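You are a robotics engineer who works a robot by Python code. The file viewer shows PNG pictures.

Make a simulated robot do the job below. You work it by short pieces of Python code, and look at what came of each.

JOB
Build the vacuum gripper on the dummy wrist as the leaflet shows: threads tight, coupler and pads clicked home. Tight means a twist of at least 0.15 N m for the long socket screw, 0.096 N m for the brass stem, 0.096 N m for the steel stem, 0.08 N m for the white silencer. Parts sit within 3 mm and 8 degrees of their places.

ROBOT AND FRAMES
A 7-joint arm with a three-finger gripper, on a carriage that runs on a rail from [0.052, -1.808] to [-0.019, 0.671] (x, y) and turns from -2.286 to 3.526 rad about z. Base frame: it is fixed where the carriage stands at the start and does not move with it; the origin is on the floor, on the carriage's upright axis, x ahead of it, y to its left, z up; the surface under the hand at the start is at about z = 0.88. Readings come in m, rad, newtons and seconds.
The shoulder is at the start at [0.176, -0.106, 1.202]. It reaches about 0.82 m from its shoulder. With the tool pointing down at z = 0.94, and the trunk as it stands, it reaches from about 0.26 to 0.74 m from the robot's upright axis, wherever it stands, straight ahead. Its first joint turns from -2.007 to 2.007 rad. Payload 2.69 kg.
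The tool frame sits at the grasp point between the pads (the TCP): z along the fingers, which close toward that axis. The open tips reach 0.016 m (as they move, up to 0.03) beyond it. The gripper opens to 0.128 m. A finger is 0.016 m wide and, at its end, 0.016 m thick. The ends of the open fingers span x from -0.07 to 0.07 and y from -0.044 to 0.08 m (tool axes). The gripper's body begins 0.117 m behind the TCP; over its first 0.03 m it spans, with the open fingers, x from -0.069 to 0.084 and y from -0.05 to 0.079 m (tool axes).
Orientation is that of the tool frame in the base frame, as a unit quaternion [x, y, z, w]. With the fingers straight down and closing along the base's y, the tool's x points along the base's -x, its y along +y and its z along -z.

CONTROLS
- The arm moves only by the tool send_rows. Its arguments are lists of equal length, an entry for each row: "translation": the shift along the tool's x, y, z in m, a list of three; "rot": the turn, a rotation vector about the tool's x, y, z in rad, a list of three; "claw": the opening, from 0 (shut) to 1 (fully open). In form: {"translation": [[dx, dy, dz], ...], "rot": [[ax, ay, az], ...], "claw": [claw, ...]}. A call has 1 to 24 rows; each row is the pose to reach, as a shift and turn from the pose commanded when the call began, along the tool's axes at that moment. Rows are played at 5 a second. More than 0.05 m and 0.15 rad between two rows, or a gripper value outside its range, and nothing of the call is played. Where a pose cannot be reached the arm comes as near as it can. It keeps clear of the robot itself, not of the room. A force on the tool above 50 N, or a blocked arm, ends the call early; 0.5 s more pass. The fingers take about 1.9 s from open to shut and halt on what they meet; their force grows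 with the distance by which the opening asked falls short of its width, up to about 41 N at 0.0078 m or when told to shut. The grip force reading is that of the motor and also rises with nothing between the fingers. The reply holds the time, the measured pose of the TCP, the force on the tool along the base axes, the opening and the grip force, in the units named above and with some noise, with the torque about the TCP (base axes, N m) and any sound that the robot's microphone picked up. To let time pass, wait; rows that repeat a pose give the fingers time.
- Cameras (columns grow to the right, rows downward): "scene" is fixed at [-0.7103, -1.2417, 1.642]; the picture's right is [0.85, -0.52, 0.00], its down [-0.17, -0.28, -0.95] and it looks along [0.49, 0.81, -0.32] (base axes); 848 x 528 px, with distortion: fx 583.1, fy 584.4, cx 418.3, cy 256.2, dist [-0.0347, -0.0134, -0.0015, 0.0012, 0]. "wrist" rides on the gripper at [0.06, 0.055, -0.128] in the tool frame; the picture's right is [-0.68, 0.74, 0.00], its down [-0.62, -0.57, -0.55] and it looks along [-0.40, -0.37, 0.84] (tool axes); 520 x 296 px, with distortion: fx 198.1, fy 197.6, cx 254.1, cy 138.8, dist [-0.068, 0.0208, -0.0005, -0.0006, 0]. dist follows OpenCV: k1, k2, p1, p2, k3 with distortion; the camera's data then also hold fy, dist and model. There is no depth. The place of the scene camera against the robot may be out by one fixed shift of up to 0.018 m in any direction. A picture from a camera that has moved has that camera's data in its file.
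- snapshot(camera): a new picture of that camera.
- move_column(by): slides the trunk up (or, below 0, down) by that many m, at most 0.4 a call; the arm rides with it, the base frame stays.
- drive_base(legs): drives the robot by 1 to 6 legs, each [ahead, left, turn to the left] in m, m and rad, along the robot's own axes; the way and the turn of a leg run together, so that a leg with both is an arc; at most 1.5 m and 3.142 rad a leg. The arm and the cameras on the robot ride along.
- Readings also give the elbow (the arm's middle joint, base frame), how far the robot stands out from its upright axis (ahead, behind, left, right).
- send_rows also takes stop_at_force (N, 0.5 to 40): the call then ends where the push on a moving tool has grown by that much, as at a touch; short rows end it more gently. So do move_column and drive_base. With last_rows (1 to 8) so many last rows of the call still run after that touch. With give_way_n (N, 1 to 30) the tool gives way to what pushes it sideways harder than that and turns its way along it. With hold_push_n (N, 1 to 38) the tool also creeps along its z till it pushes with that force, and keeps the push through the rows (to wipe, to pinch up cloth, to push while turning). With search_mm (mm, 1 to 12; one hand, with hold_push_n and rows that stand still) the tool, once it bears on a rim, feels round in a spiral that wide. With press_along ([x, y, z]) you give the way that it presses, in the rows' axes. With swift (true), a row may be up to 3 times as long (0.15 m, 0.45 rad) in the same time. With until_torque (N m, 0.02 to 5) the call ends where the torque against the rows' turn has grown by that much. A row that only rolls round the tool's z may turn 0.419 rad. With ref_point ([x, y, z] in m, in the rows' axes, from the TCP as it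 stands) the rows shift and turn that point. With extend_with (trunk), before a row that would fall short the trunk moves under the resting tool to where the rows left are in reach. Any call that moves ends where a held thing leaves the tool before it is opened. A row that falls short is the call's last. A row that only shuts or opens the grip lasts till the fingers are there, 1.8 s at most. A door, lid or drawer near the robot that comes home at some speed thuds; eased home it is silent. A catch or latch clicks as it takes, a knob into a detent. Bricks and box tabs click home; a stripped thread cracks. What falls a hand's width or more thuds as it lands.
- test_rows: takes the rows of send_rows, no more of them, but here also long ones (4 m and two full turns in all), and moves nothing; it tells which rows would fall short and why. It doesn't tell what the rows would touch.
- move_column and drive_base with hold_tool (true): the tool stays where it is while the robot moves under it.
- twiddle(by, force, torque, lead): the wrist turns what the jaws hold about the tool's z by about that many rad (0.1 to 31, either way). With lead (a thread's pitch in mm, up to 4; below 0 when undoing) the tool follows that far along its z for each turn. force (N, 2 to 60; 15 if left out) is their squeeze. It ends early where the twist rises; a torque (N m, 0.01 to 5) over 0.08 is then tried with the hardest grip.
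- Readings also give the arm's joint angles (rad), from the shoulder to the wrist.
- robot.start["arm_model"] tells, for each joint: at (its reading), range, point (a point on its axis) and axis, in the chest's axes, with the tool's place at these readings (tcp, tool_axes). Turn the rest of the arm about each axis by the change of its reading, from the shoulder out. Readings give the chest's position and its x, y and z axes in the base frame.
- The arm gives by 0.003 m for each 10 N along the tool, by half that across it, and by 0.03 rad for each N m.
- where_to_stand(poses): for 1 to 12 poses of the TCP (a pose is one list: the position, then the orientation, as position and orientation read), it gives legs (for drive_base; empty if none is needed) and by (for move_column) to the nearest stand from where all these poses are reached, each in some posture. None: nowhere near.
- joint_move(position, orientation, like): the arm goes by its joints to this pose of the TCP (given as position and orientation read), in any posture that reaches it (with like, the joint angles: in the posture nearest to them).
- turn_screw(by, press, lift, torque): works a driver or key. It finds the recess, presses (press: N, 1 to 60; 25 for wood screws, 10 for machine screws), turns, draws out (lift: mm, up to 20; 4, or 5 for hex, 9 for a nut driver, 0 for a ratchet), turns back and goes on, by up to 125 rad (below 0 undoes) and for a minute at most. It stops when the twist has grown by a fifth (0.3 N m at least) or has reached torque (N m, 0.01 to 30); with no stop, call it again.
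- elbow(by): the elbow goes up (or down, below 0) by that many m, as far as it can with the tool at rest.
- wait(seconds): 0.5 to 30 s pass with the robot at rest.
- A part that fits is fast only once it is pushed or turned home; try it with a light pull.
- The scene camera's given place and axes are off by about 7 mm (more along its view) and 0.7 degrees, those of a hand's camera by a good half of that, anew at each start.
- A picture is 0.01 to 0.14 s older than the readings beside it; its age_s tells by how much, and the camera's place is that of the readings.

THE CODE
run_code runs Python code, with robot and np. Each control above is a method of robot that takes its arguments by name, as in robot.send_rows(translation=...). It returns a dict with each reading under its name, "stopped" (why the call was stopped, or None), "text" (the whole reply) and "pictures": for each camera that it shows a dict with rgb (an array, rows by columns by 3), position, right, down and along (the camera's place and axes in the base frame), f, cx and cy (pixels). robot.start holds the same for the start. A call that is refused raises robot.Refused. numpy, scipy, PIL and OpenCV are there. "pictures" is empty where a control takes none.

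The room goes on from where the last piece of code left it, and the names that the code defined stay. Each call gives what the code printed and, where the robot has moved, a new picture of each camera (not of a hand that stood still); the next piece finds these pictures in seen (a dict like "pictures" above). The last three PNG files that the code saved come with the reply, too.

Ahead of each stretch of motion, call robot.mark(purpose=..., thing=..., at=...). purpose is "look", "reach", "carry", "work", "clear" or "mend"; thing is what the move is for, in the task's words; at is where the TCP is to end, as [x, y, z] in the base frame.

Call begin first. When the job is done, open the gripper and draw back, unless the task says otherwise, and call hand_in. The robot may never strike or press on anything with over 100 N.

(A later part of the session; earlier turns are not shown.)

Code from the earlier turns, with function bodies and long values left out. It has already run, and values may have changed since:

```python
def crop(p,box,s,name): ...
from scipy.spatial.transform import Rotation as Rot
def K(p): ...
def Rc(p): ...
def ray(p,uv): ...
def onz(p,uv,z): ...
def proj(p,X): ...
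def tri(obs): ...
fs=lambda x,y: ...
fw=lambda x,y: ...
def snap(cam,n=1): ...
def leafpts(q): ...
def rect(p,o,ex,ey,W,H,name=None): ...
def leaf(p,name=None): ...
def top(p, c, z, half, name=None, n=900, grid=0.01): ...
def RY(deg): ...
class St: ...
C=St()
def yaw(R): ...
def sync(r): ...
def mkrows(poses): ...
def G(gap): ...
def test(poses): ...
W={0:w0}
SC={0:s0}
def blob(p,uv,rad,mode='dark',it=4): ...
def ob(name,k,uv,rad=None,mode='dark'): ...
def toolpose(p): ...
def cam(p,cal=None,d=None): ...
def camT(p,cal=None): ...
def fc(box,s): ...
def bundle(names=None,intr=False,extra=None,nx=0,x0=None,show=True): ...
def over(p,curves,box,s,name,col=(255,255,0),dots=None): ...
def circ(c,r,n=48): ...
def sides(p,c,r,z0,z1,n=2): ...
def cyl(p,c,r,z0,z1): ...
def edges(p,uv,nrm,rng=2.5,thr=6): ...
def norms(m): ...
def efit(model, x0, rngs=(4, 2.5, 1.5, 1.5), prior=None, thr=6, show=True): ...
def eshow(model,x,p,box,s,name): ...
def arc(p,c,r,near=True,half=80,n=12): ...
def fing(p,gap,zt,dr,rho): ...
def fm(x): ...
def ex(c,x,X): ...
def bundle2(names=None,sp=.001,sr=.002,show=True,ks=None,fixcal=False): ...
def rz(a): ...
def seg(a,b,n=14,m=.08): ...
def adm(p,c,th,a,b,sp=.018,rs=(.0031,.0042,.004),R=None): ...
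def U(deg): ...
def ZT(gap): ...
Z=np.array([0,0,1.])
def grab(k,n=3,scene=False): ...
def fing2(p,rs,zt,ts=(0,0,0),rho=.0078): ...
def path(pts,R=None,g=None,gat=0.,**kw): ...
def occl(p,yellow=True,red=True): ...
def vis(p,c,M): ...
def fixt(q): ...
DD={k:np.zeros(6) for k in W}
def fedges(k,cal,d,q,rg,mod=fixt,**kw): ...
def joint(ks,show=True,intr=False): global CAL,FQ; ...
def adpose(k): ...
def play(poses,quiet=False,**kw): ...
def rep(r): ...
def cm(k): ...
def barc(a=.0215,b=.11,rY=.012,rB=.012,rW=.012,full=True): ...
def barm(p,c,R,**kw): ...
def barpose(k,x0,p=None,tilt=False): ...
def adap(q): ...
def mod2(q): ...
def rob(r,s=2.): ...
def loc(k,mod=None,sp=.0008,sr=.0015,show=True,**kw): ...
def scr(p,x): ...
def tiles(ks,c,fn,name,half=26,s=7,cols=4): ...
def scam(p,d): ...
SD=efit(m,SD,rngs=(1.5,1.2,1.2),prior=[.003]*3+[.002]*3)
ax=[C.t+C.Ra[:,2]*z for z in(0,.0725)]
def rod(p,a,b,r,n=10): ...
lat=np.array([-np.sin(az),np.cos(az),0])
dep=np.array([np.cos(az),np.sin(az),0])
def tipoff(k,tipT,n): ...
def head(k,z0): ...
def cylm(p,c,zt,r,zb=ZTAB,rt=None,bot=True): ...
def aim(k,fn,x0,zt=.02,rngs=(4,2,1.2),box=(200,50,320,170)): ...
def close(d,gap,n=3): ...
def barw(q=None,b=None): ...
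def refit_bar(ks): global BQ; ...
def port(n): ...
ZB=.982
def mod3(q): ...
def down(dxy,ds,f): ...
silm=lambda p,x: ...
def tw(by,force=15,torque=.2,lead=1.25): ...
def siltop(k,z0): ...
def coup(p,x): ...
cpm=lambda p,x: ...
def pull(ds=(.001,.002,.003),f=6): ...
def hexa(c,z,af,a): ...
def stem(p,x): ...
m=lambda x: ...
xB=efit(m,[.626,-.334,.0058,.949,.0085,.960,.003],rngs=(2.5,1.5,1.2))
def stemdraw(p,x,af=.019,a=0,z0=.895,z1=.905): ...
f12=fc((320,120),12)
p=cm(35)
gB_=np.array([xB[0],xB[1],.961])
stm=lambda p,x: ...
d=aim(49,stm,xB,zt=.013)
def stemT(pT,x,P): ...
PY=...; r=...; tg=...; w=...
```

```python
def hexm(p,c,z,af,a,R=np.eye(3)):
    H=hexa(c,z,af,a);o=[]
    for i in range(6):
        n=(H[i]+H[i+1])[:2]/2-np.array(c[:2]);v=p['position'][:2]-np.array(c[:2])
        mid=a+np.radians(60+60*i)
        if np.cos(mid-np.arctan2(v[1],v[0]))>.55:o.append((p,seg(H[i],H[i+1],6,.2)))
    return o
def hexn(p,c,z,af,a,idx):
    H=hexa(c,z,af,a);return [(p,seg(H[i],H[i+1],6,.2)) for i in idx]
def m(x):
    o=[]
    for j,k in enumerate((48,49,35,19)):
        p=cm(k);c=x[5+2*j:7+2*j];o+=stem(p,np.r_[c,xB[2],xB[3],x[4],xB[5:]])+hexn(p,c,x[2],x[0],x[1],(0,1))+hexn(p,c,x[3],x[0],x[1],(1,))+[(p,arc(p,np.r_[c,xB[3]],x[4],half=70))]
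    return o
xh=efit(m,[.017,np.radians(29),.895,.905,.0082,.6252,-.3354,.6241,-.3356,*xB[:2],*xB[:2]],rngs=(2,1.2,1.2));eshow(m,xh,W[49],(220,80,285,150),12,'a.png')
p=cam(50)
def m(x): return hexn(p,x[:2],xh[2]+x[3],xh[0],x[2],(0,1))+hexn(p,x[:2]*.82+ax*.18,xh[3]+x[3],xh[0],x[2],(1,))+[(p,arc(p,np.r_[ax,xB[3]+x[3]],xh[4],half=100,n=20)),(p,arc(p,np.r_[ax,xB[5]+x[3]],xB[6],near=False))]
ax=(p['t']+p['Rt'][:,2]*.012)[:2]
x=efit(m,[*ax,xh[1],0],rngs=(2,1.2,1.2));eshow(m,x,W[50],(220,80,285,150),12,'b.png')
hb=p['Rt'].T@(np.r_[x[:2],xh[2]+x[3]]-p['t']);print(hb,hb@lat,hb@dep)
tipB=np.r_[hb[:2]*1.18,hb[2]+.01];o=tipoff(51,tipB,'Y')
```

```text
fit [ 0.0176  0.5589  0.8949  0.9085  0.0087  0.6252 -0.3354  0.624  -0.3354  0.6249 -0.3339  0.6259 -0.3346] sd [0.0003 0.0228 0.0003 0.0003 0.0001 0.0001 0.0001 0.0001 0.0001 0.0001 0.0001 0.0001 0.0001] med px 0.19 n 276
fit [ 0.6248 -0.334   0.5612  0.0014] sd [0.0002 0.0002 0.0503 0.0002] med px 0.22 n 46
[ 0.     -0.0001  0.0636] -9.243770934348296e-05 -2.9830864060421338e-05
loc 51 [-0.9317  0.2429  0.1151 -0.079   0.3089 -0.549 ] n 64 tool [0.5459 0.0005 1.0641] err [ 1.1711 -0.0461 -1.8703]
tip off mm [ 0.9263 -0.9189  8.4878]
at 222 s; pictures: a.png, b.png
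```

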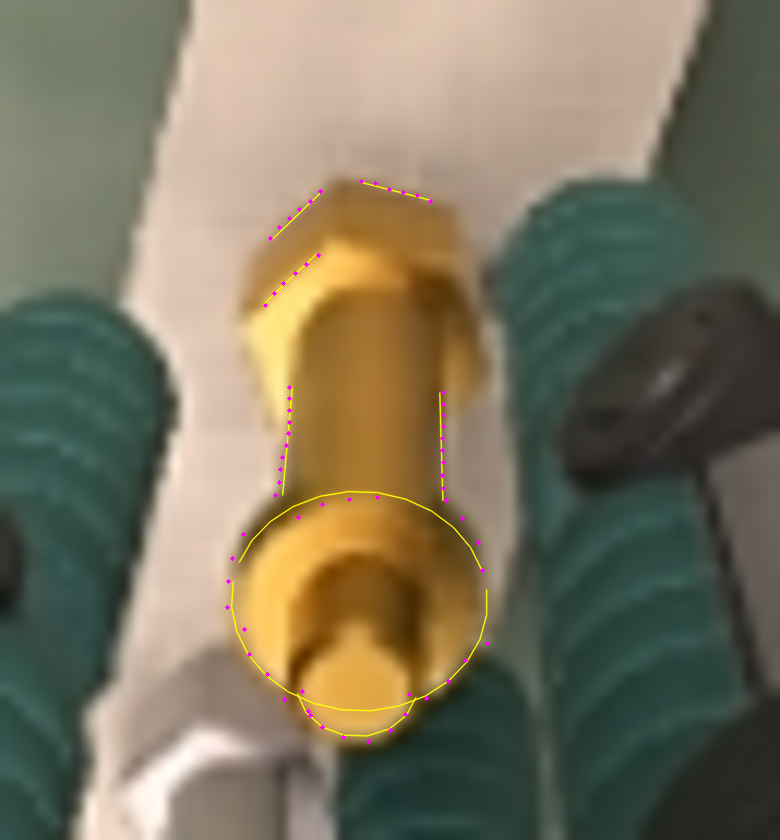

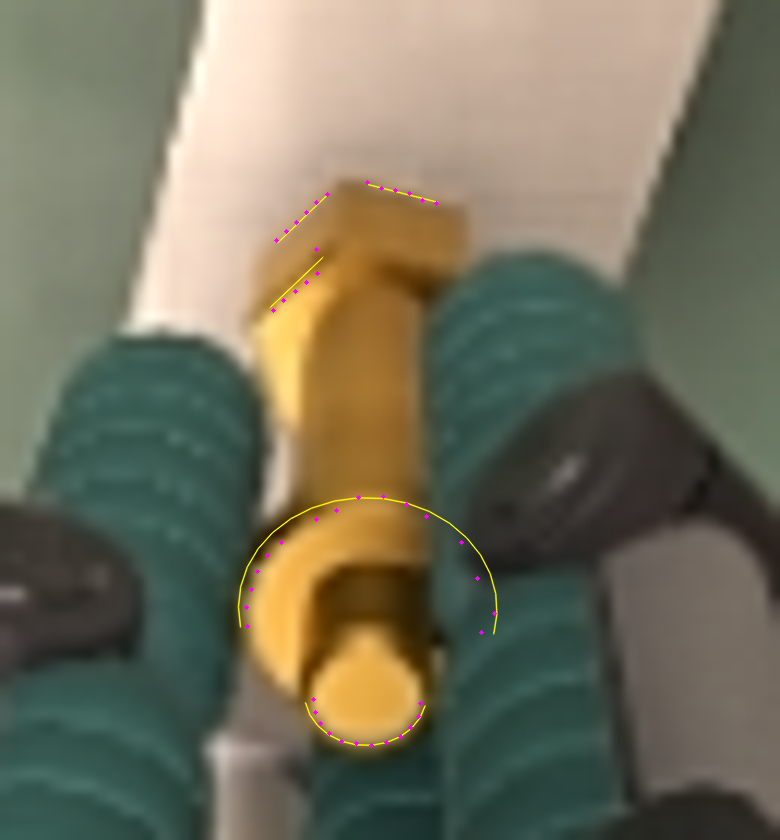

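```python
tipB=np.array([0,-.0001,.076])
tg=C.p-np.r_[o[:2]*.8,.003]
r=play(path(tg,v=.005)+[(tg,C.R,C.g)])
w=grab(52);o=tipoff(52,tipB,'Y')
r=down(-o*.8,[.001,.002,.0035,.005,.007,.009,.011,.013,.0145,.016],5)
w=grab(53,scene=True);o=tipoff(53,tipB,'Y');crop(w,(220,80,285,150),10,'a.png');crop(SC[53],(525,245,595,315),10,'b.png')
```

```text
t 222.4 pos [0.5438, 0.0017, 1.0614] yaw -30.02 z [ 0.003   0.0033 -1.    ] F [0.4, 0.4, 0.0] T [0.02, -0.01, 0.01] gap 0.016 gf 19.1 J [-0.108, 0.157, 0.363, 1.972, -0.244, 0.937, 0.223] STOP: None
pic 52 tool [0.5435 0.0004 1.0614] yaw -29.97 z [ 0.0027  0.0022 -1.    ] err [-0.579  -0.9331 -1.6038] rot [ 0.0022 -0.0027  0.0005]
loc 52 [ 1.6336  0.9884 -0.4784  0.394  -0.4338 -0.6794] n 57 tool [0.5451 0.0014 1.0609] err [ 1.0547  0.0552 -2.0823]
tip off mm [ 0.0048 -0.0983  2.918 ]
t 224.9 pos [0.5437, 0.0018, 1.051] yaw -30.02 z [ 0.0044  0.0009 -1.    ] F [0.8, -0.5, 0.5] T [-0.04, -0.02, 0.02] gap 0.016 gf 19.7 J [-0.112, 0.162, 0.387, 1.991, -0.229, 0.885, 0.237] STOP: stopped in row 10: the force on the tool changed by as much as was asked; the commanded pose now lies on the row's line, as far along as the tool got
pic 53 tool [0.5437 0.0009 1.0502] yaw -30.17 z [ 0.0042  0.0026 -1.    ] err [-0.3576 -0.4427 -0.8012] rot [ 0.0026 -0.0042 -0.0029]
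loc 53 [ 1.3818  0.9132  0.456  -0.4378 -0.3914  0.5251] n 59 tool [0.5451 0.0018 1.0507] err [ 1.0242  0.4706 -0.3452]
tip off mm [ 0.0754  0.364  -7.3446]
at 225 s; pictures: scene, wrist, a.png, b.png
```

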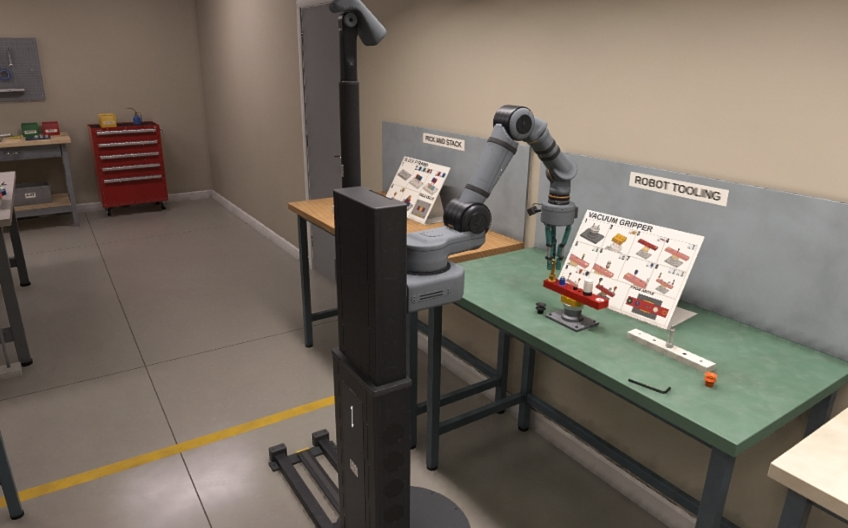

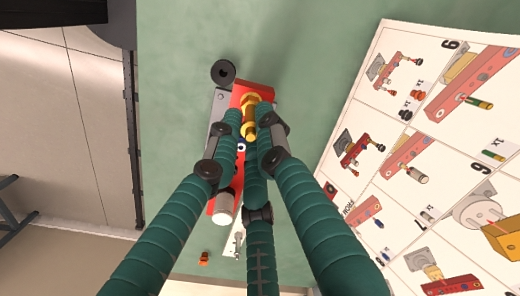

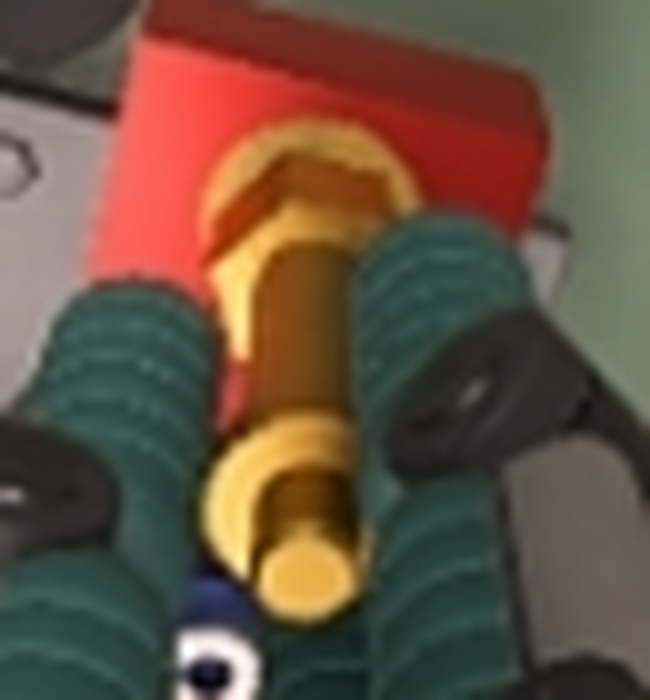

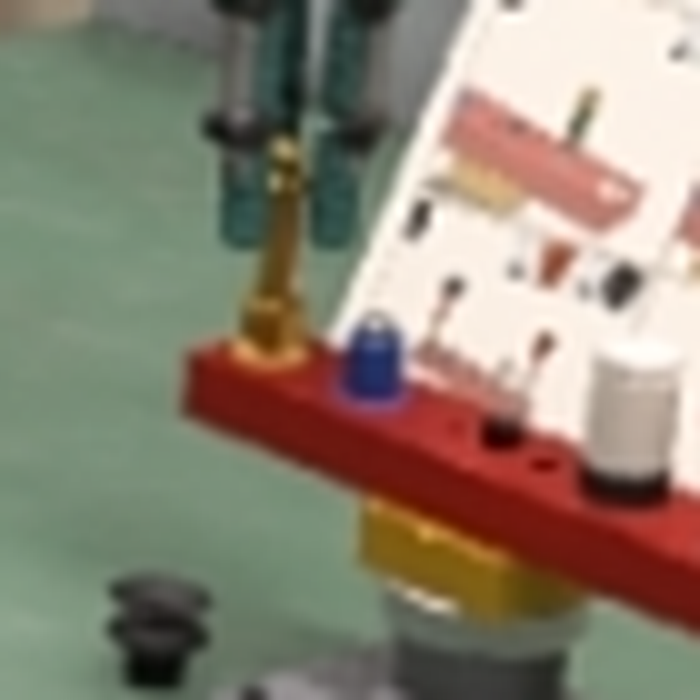

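```python
robot.mark(purpose="work",thing="brass stem",at=(PY+Z*.0636).tolist())
def stemtop(k,P,z0,Q):
    p=loc(k,mod3,yellow=False,red=False)
    def m(x): return [(p,arc(p,np.array([P[0]+x[1],P[1]+x[2],x[0]]),.0085,near=False,half=110,n=20)),(p,circ([P[0]+x[1],P[1]+x[2],x[0]+Q[5]-Q[3]],Q[6],16))]+[(p,c) for c in sides(p,P[:2]+x[1:3],.0058,x[0]-.035,x[0]-.018,8)]
    x=efit(m,[z0,0,0],rngs=(2.5,1.2,1.2),prior=[.01,.00005,.00005],thr=4);eshow(m,x,W[k],(215,80,295,160),10,'a.png')
    print('collar over bar mm',(x[0]-ZB)*1000,'axis off',(C.t+C.Ra[:,2]*.012-P)*1000);return x
h=stemtop(53,PY,1.041,xB)
r=tw(26,15,.15,1.2)
w=grab(54,scene=True);h=stemtop(54,PY,1.037,xB);crop(SC[54],(525,245,595,315),10,'b.png')
```

```text
loc 53 [ 1.3818  0.9132  0.456  -0.4378 -0.3914  0.5251] n 59 tool [0.5451 0.0018 1.0507] err [ 1.0242  0.4706 -0.3452]
fit [ 1.0411  0.     -0.    ] sd [0.0002 0.     0.    ] med px 0.19 n 40
collar over bar mm 59.10996842814198 axis off [-0.1661  0.3105 56.655 ]
t 284.2 pos [0.5441, 0.0011, 1.0465] yaw -17.95 z [ 0.0042  0.0135 -0.9999] F [0.1, -0.5, 0.0] T [0.0, 0.03, -0.01] gap 0.0246 gf 0.1 J [-0.106, 0.166, 0.396, 1.995, -0.209, 0.871, 0.014] STOP: the twist at the wrist rose to the torque asked for
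    {'mean force': [0.28, 0.1, 0.06], 'fingers rolled': 24.853, 'strokes': 11}
pic 54 tool [0.5441 0.0021 1.0466] yaw -18.09 z [ 0.0024  0.0147 -0.9999] err [-0.0268  0.9772  0.0701] rot [ 0.0012  0.0017 -0.0025]
loc 54 [ 0.8641 -0.2269  0.3434 -0.362  -0.17   -0.4308] n 51 tool [0.5449 0.0019 1.0469] err [0.8373 0.7504 0.4135]
fit [ 1.0372 -0.     -0.    ] sd [0.0002 0.     0.    ] med px 0.2 n 50
collar over bar mm 55.23292398241652 axis off [-0.3022  0.4602 52.9148]
at 284 s; pictures: scene, wrist, a.png, b.png
```

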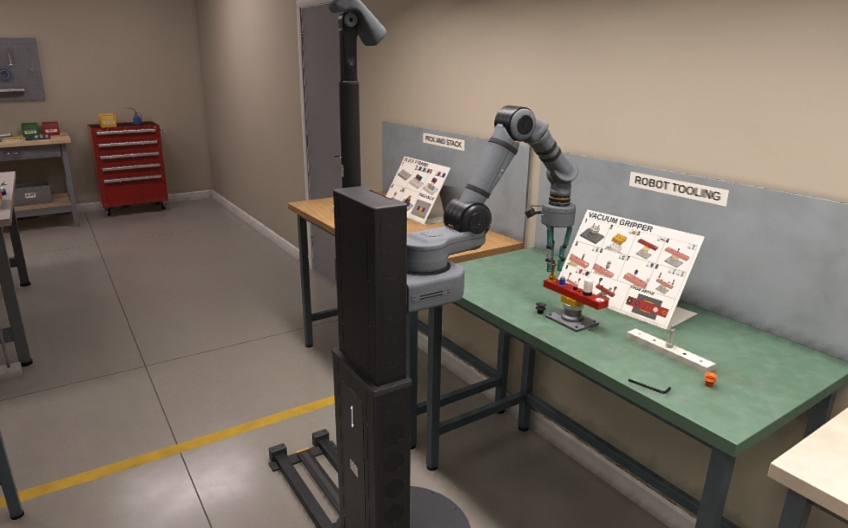

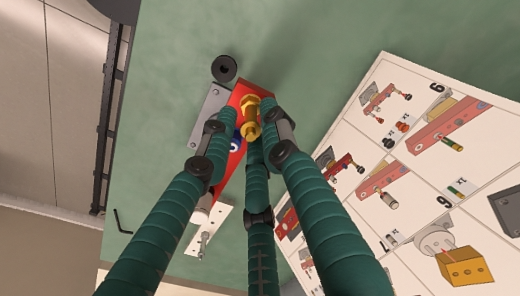

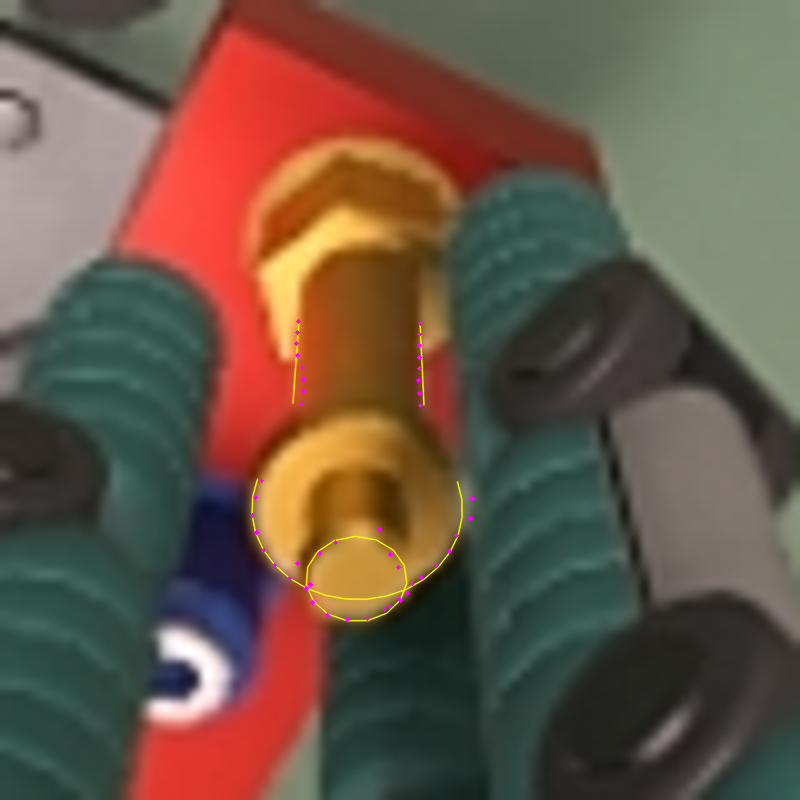

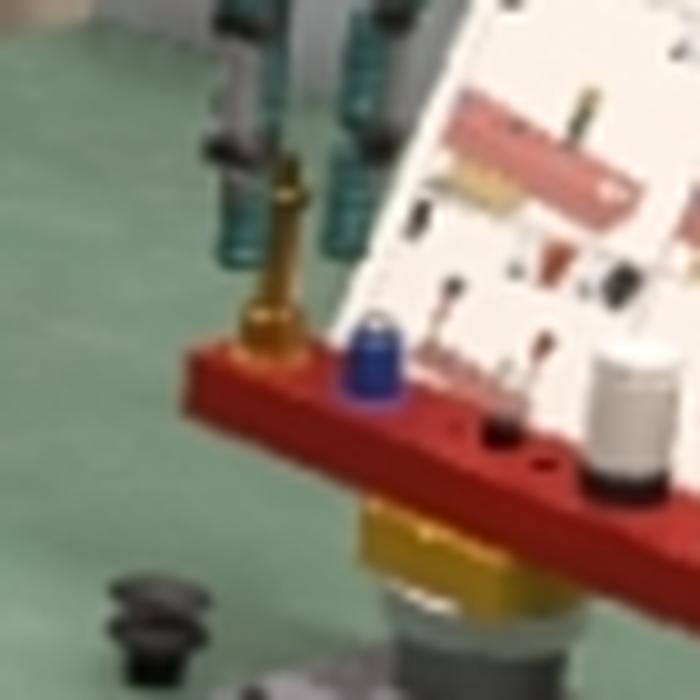

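```python
DD[48]=np.r_[xB[:2]-xh[5:7],0,0,0,0];DD[49]=np.r_[xB[:2]-xh[7:9],0,0,0,0];DD[35]=np.r_[xB[:2]-xh[9:11],0,0,0,0]
ks=(0,1,16,18,19,48,49,54)
m=lambda x:sum([stem(cm(k),x) for k in ks],[])
xS=efit(m,[.6272,-.382,.0058,.9494,.0085,.9605,.0025],rngs=(2,1.2,1.2))
tiles(ks,[xS[0],xS[1],.928],lambda p:stemdraw(p,xS,.0176,0,.895,.908),'b.png',half=26,s=7)
gS_=np.array([xS[0],xS[1],.961]);tg=gS_+[.0003,-.0003,.036]
P=path([C.p+Z*.06,[.595,-.25,1.085],tg+Z*.03,tg],RY(-30),G(.03),gat=.3,v=.035,rr=(.15,.8),blend=.02)+[(tg,RY(-30),G(.03))]
t=robot.test_rows(**mkrows(P[-24:]))['text'];print(len(P),t)
if 'every row' in t:
    robot.mark(purpose="reach",thing="steel stem",at=gS_.tolist())
    r=play(P);w=grab(55,scene=True)
    stm2=lambda p,x:stem(p,np.r_[x,xS[2:]])
    d=aim(55,stm2,xS,zt=.045)
```

```text
fit [ 0.627  -0.3821  0.0059  0.9496  0.0087  0.9593  0.0032] sd [0.0001 0.0003 0.     0.0002 0.0001 0.0003 0.0002] med px 0.26 n 289
20 would fall short: row 16, 17, 18, 19, 20 (row 16: the arm is stretched; short by 0.007 m and 0.0 rad; no clear posture reaches the last pose from here; it does with the tool turned by [0.07, -0.244, 0.0] rad about the base axes; with extend_with the robot looks for a place from which the rows are in reach)
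at 284 s; pictures: scene, wrist, b.png
```

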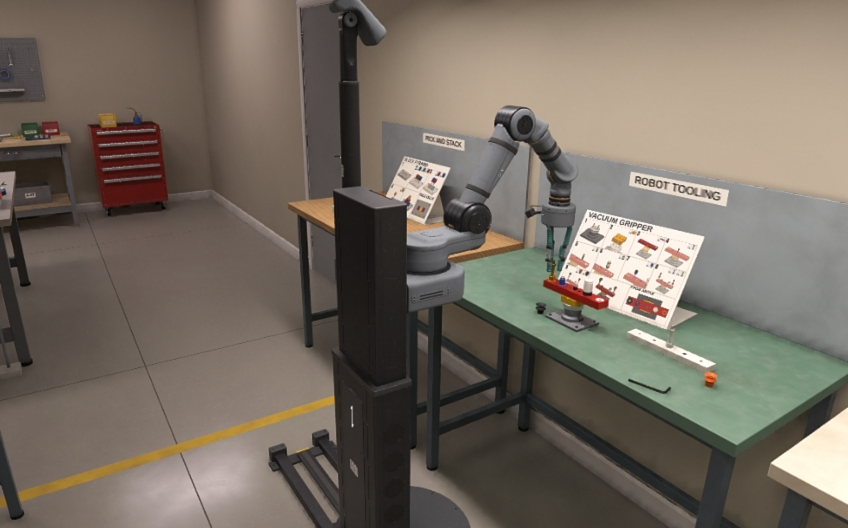

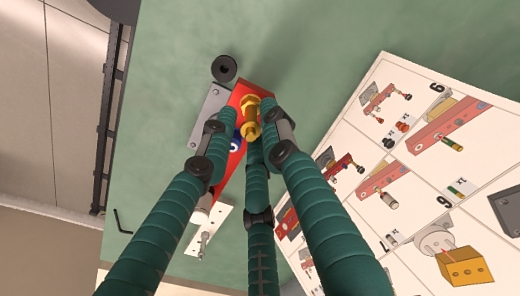

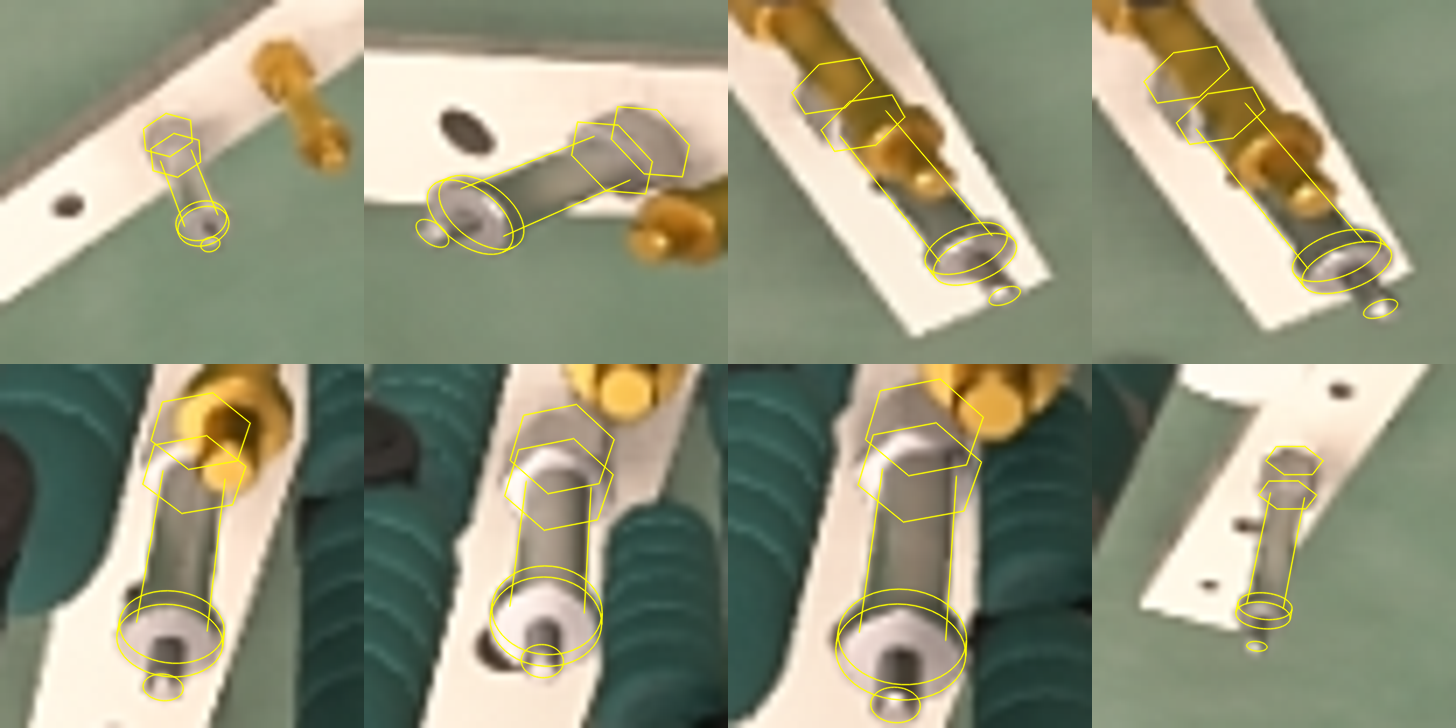

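```python
q=Rot.from_matrix(RY(-30)).as_quat().tolist()
print(robot.where_to_stand(poses=[[.627,-.382,1.03]+q,[.562,-.545,.92]+q,[.562,-.545,1.0]+q,[.50,0,.93]+q,[.545,0,1.1]+q])['text'])
robot.mark(purpose="clear",thing="brass stem",at=(C.p+Z*.055).tolist())
r=play(path(C.p+Z*.055,RY(-30),G(.03),v=.025,rr=(.3,1)))
robot.mark(purpose="reach",thing="steel stem",at=gS_.tolist())
r=robot.drive_base(legs=[[.0056,-.22,0]]);C.last=r;print(r['text']);sync(r)
w=grab(55,scene=True);p=loc(55,mod3,sp=.003,sr=.004,yellow=False,red=False);over(p,barw()+stemdraw(p,xS),(130,0,390,200),5,'a.png');
```

```text
legs: [[0.0083, -0.2912, 0.0]]
by: 0.1
t 285.3 pos [0.5428, 0.0021, 1.1015] yaw -30.38 z [-0.001  -0.0039 -1.    ] F [0.2, -0.4, 0.1] T [0.0, 0.02, -0.01] gap 0.0298 gf 0.0 J [-0.129, 0.183, 0.295, 1.89, -0.309, 1.122, 0.173] STOP: None
time_s: 287.3
position: [0.5498, -0.2108, 1.1007]
orientation: [0.258, 0.966, -0.001, 0.0]
force: [-0.5, -0.1, -0.1]
wrist_torque: [0.02, 0.04, 0.03]
finger_gap: 0.0297
grasp_force: 0.1
joint angles: [-0.129, 0.183, 0.295, 1.888, -0.309, 1.122, 0.171]
elbow: [0.3396, -0.1983, 1.4872]
trunk travel left (down, up): [-0.839, 0.151]
robot x, y, heading: [0.0067, -0.2147, 0.004]
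stands out: [0.614, 0.219, 1.098, 1.807]
chest position: [0.0073, -0.2166, 1.222]
chest axes: [[1.0, 0.0045, -0.0003], [-0.0045, 1.0, 0.0007], [0.0003, -0.0007, 1.0]]
pic 55 tool [ 0.5492 -0.2121  1.1005] yaw -29.95 z [-0.0025 -0.0023 -1.    ] err [-0.5803 -1.3072 -0.1783] rot [-0.0004  0.0019 -0.0007]
loc 55 [ 0.7439  0.8696  0.9434  0.7283 -0.2888 -2.5446] n 54 tool [ 0.55   -0.2112  1.1015] err [ 0.1637 -0.4376  0.7651]
at 287 s; pictures: scene, wrist, a.png
```

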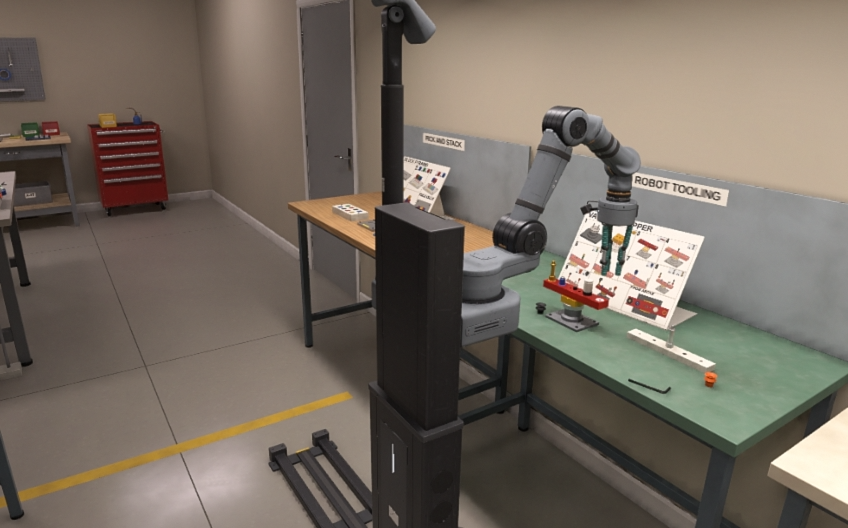

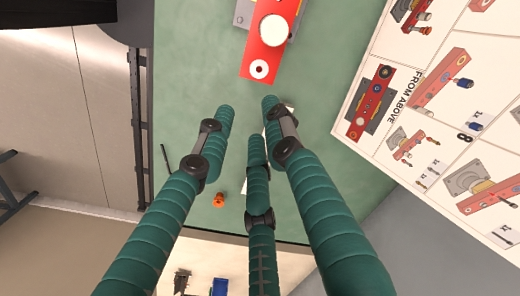

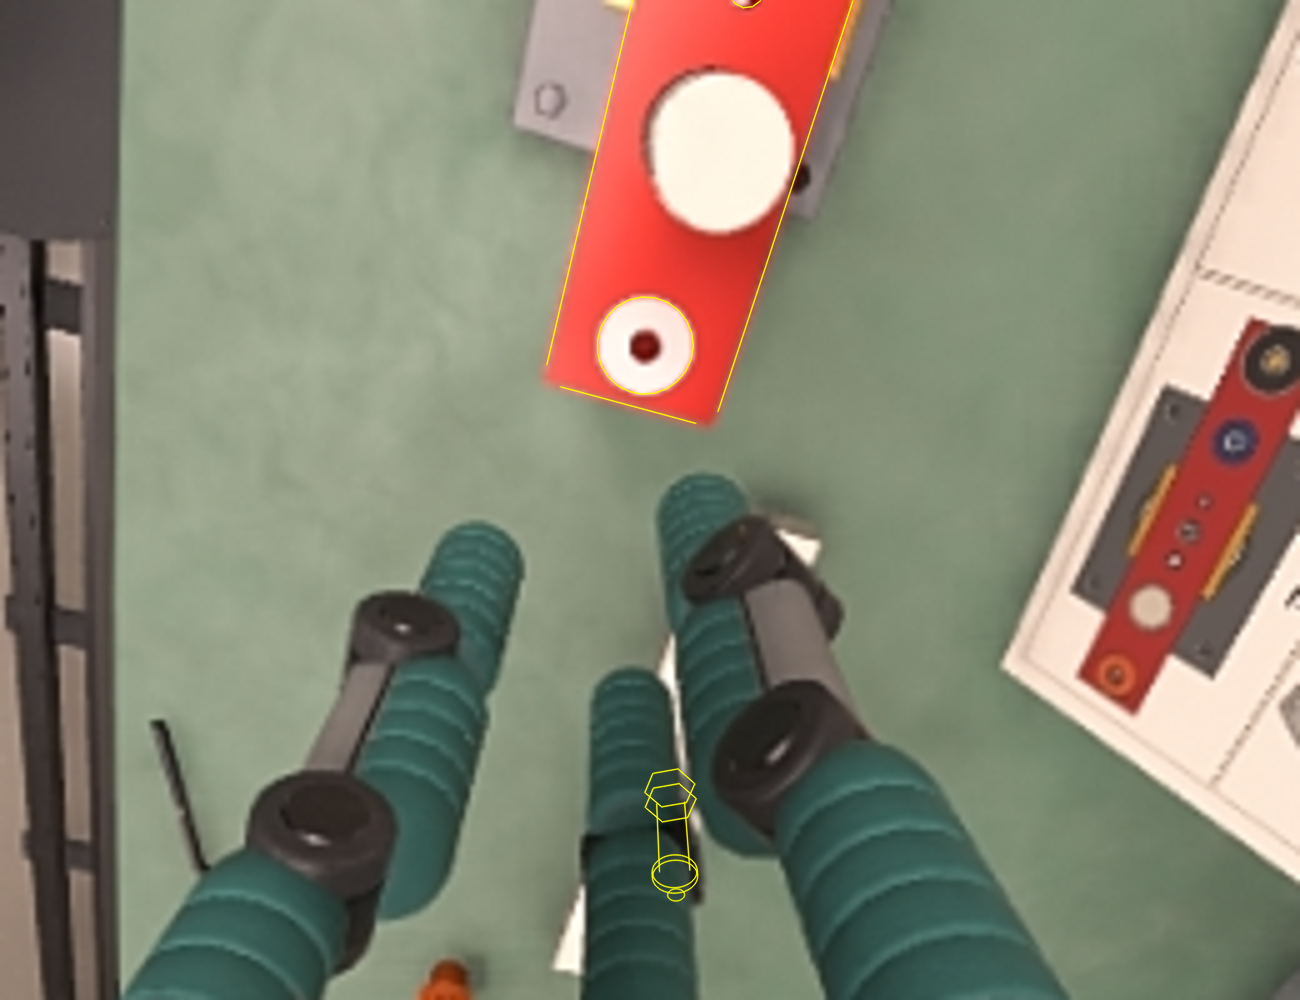

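```python
tg=gS_+[0,.0003,.036]
r=play(path([tg+Z*.04,tg],RY(-30),v=.035,blend=.03)+[(tg,RY(-30),C.g)]);w=grab(56,scene=True)
stm2=lambda p,x:stem(p,np.r_[x,xS[2:]])[:3]+[(p,arc(p,np.r_[x,xS[3]],.0085,half=60))]
d=aim(56,stm2,xS,zt=.045)
```

```text
t 289.6 pos [0.627, -0.3822, 0.9979] yaw -29.91 z [-0.0005 -0.0019 -1.    ] F [0.1, 0.4, -1.0] T [0.0, 0.02, -0.01] gap 0.0297 gf 0.0 J [0.14, 0.208, 0.787, 1.477, -0.279, 1.026, -0.091] STOP: None
pic 56 tool [ 0.6271 -0.3825  0.9979] yaw -29.99 z [-0.0017 -0.0043 -1.    ] err [ 0.0432 -0.7176  0.8975] rot [-0.0043  0.0017  0.0001]
fit [ 0.6271 -0.3833] sd [0.0001 0.0002] med px 0.24 n 40
need mm [ 0.159 -0.601]
at 290 s; pictures: scene, wrist, a.png
```

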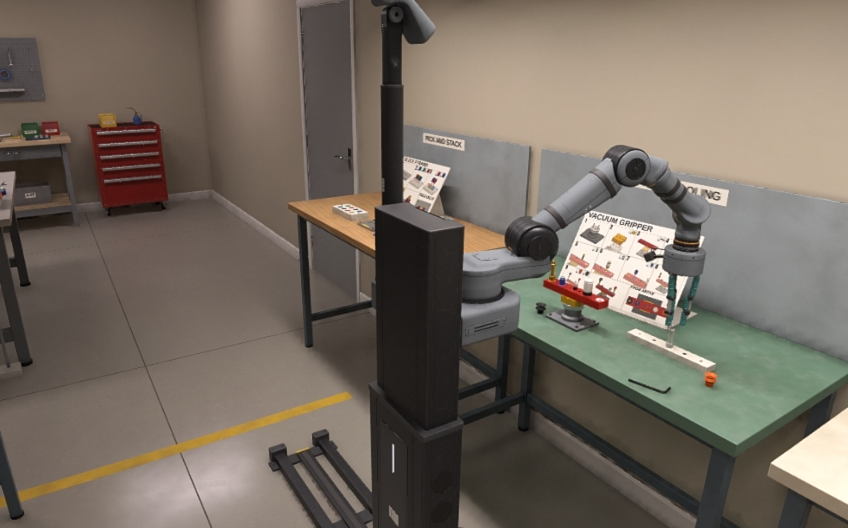

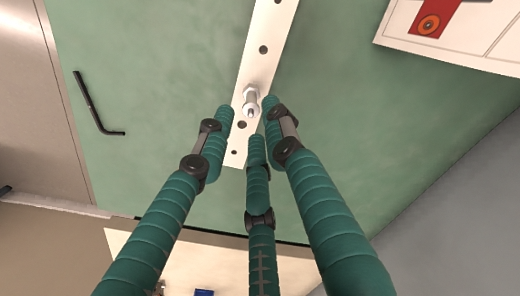

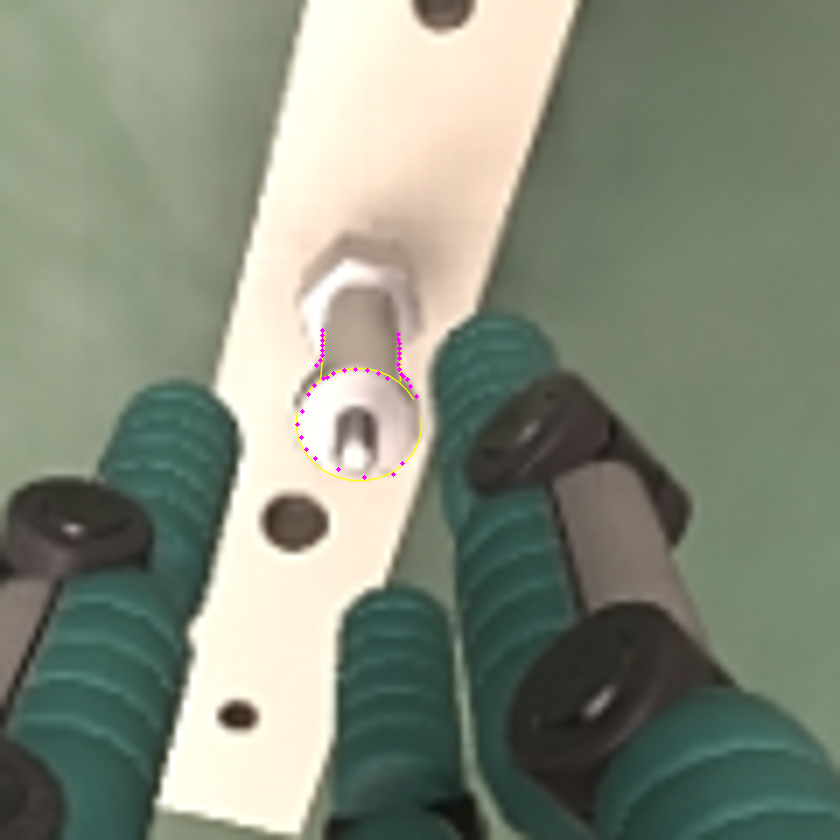

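```python
tg=C.p+[.0001,-.0003,-.037]
r=play(path(tg,v=.012)+[(tg,C.R,C.g)])
w=grab(57);d=aim(57,stm2,xS,zt=.013)
if np.linalg.norm(d)<.0025:
    r=close(d*.7,.0115)
    w=grab(58);p=cam(58);ax=(p['t']+p['Rt'][:,2]*.012)[:2]
    def m(x): return hexn(p,x[:2],xh[2]+x[3],xh[0],x[2],(0,1))+hexn(p,x[:2]*.75+ax*.25,xh[3]+x[3],xh[0],x[2],(0,1))+[(p,arc(p,np.r_[ax,xB[3]+x[3]],.0085,half=100,n=20))]
    x=efit(m,[*ax,xh[1],0],rngs=(2,1.2,1.2));eshow(m,x,W[58],(220,80,285,150),12,'b.png')
    hb=p['Rt'].T@(np.r_[x[:2],xh[2]+x[3]]-p['t']);print(hb,hb@lat,hb@dep)
```

```text
t 291.0 pos [0.6266, -0.38, 0.9617] yaw -30.02 z [-0.0024 -0.0014 -1.    ] F [-0.3, 0.2, 0.6] T [0.0, 0.01, 0.02] gap 0.0297 gf 0.0 J [0.133, 0.218, 0.867, 1.489, -0.248, 0.918, -0.061] STOP: None
pic 57 tool [ 0.6271 -0.3832  0.9617] yaw -30.00 z [-0.0022 -0.0048 -1.    ] err [-0.026  -1.18    1.7226] rot [-0.0048  0.0022  0.0001]
fit [ 0.6265 -0.3835] sd [0.0001 0.0001] med px 0.29 n 45
need mm [-0.5694 -0.2043]
t 292.3 pos [0.6272, -0.3817, 0.9611] yaw -30.02 z [-0.0024 -0.0014 -1.    ] F [0.8, -0.3, -0.2] T [0.0, -0.02, -0.02] gap 0.0159 gf 19.5 J [0.133, 0.218, 0.867, 1.492, -0.248, 0.913, -0.061] STOP: None
    {'mean force': [-0.28, -0.13, -0.46]}
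pic 58 tool [ 0.628  -0.3822  0.9597] yaw -30.06 z [-0.0031 -0.0037 -1.    ] err [ 1.2766 -0.0241 -0.2834] rot [-0.0037  0.0031 -0.0011]
fit [ 0.627  -0.3809  0.4898  0.0032] sd [0.0002 0.0002 0.0476 0.0003] med px 0.31 n 42
[0.0015 0.001  0.0617] -0.0002641179671171917 0.001731189738958291
at 292 s; pictures: scene, wrist, a.png, b.png
```

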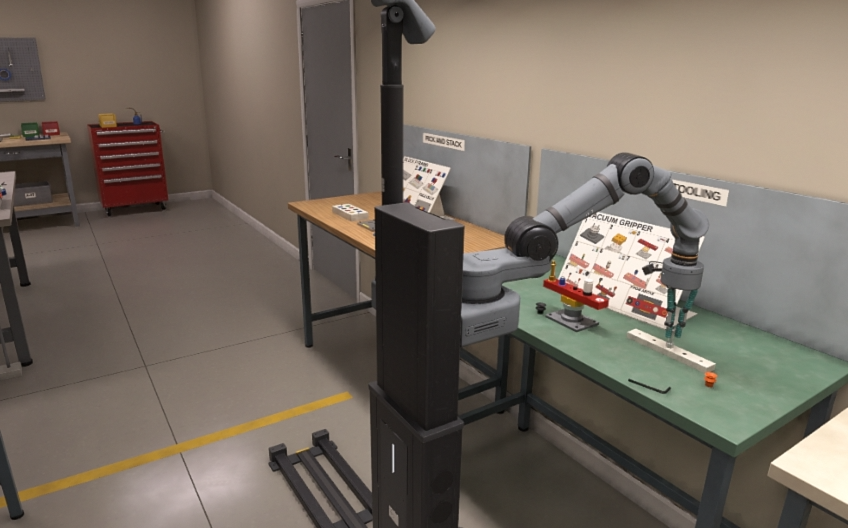

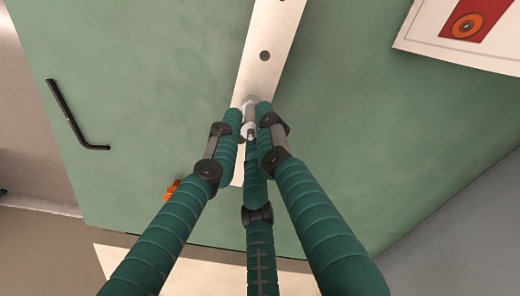

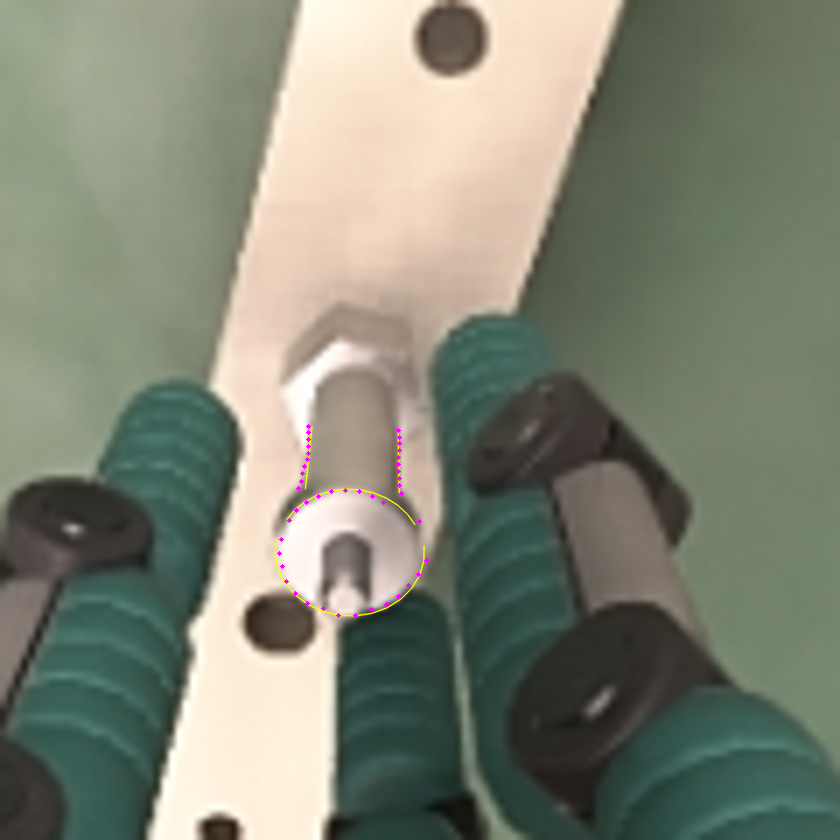

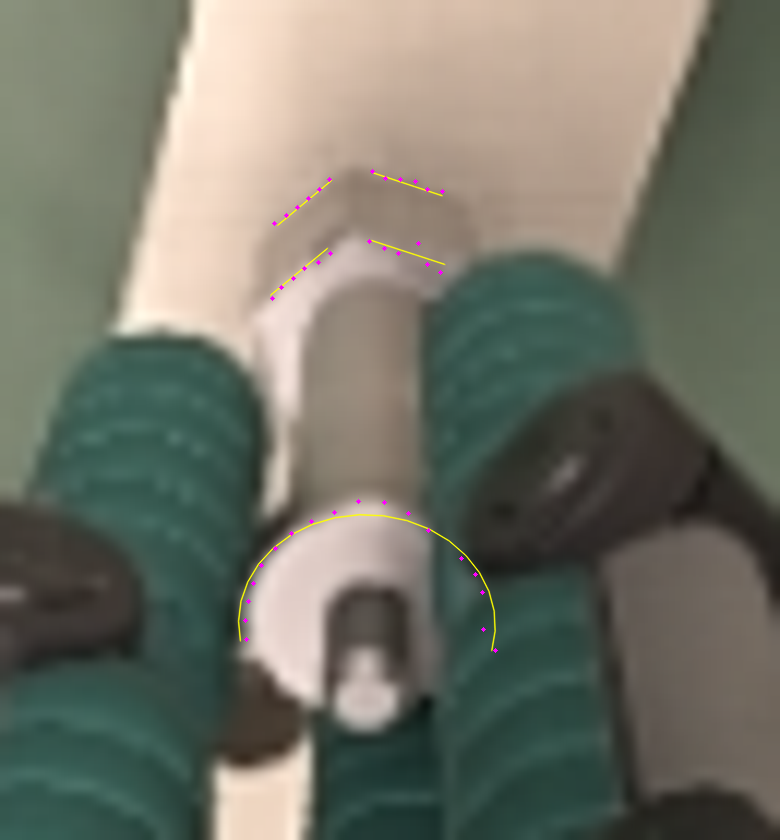

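```python
PW=port('Wh');tipW=lat*-.0003+dep*.0011+[0,0,.076]
tg=PW+[-.0003,-.001,.083]
robot.mark(purpose="carry",thing="steel stem",at=(PW+Z*.069).tolist())
r=play(path([[C.p[0],C.p[1],1.03],[.60,-.32,1.085],tg+Z*.018,tg],RY(-30),v=.03,blend=.035)+[(tg,RY(-30),C.g)])
w=grab(59,scene=True);pT=camT(59)
def stT(pT,x):
    zc=x[2];h=np.array([0,0,zc+.002]);t=lat*x[0]+dep*x[1]+[0,0,zc+.0545];at=lambda z:h+(t-h)*(z-h[2])/(t[2]-h[2])
    return hexn(pT,t,t[2],xh[0],x[3],(5,0))+hexn(pT,at(t[2]-.0136),t[2]-.0136,xh[0],x[3],(5,0))+[(pT,arc(pT,at(zc),.0083,half=35,n=8)),(pT,circ(at(zc),.0083,24)),(pT,arc(pT,at(zc),.0028,half=70,n=8)),(pT,arc(pT,at(zc-.0103),.0024,near=False,half=70,n=8))]
m=lambda x:stT(pT,x);x=efit(m,[-.0003,.0009,.0095,.1],rngs=(1.5,1.2,1.2));eshow(m,x,W[59],(220,80,285,150),12,'a.png')
o=tipoff(59,tipW,'Wh');over(cm(59),barw(),(190,0,320,150),6,'b.png')
ps=scam(SC[59],SD);over(ps,barw()+[circ(C.t+C.Ra[:,2]*z,rr) for z,rr in[(.064,.01),(.076,.0038),(.0095,.0085)]],(582,264,622,309),22,'c.png');
```

```text
t 295.7 pos [0.5499, -0.1911, 1.0655] yaw -30.02 z [-0.0024 -0.0014 -1.    ] F [-0.7, 0.3, -1.0] T [0.0, -0.01, 0.0] gap 0.0159 gf 19.3 J [-0.166, 0.175, 0.361, 1.955, -0.262, 0.967, 0.265] STOP: None
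pic 59 tool [ 0.5507 -0.1914  1.0651] yaw -30.09 z [-0.0021 -0.0036 -1.    ] err [-0.7009 -2.0988  0.1283] rot [-0.0036  0.0021 -0.0016]
fit [ 0.0004  0.0013  0.0088 -0.014 ] sd [0.0002 0.0001 0.0001 0.0355] med px 0.29 n 68
loc 59 [ 0.0264  0.6573  0.2675  0.2501 -0.109   0.5195] n 57 tool [ 0.5507 -0.1908  1.0654] err [-0.6745 -1.4415  0.3958]
tip off mm [-1.7406 -1.7349  7.3944]
at 296 s; pictures: scene, wrist, a.png, b.png, c.png
```

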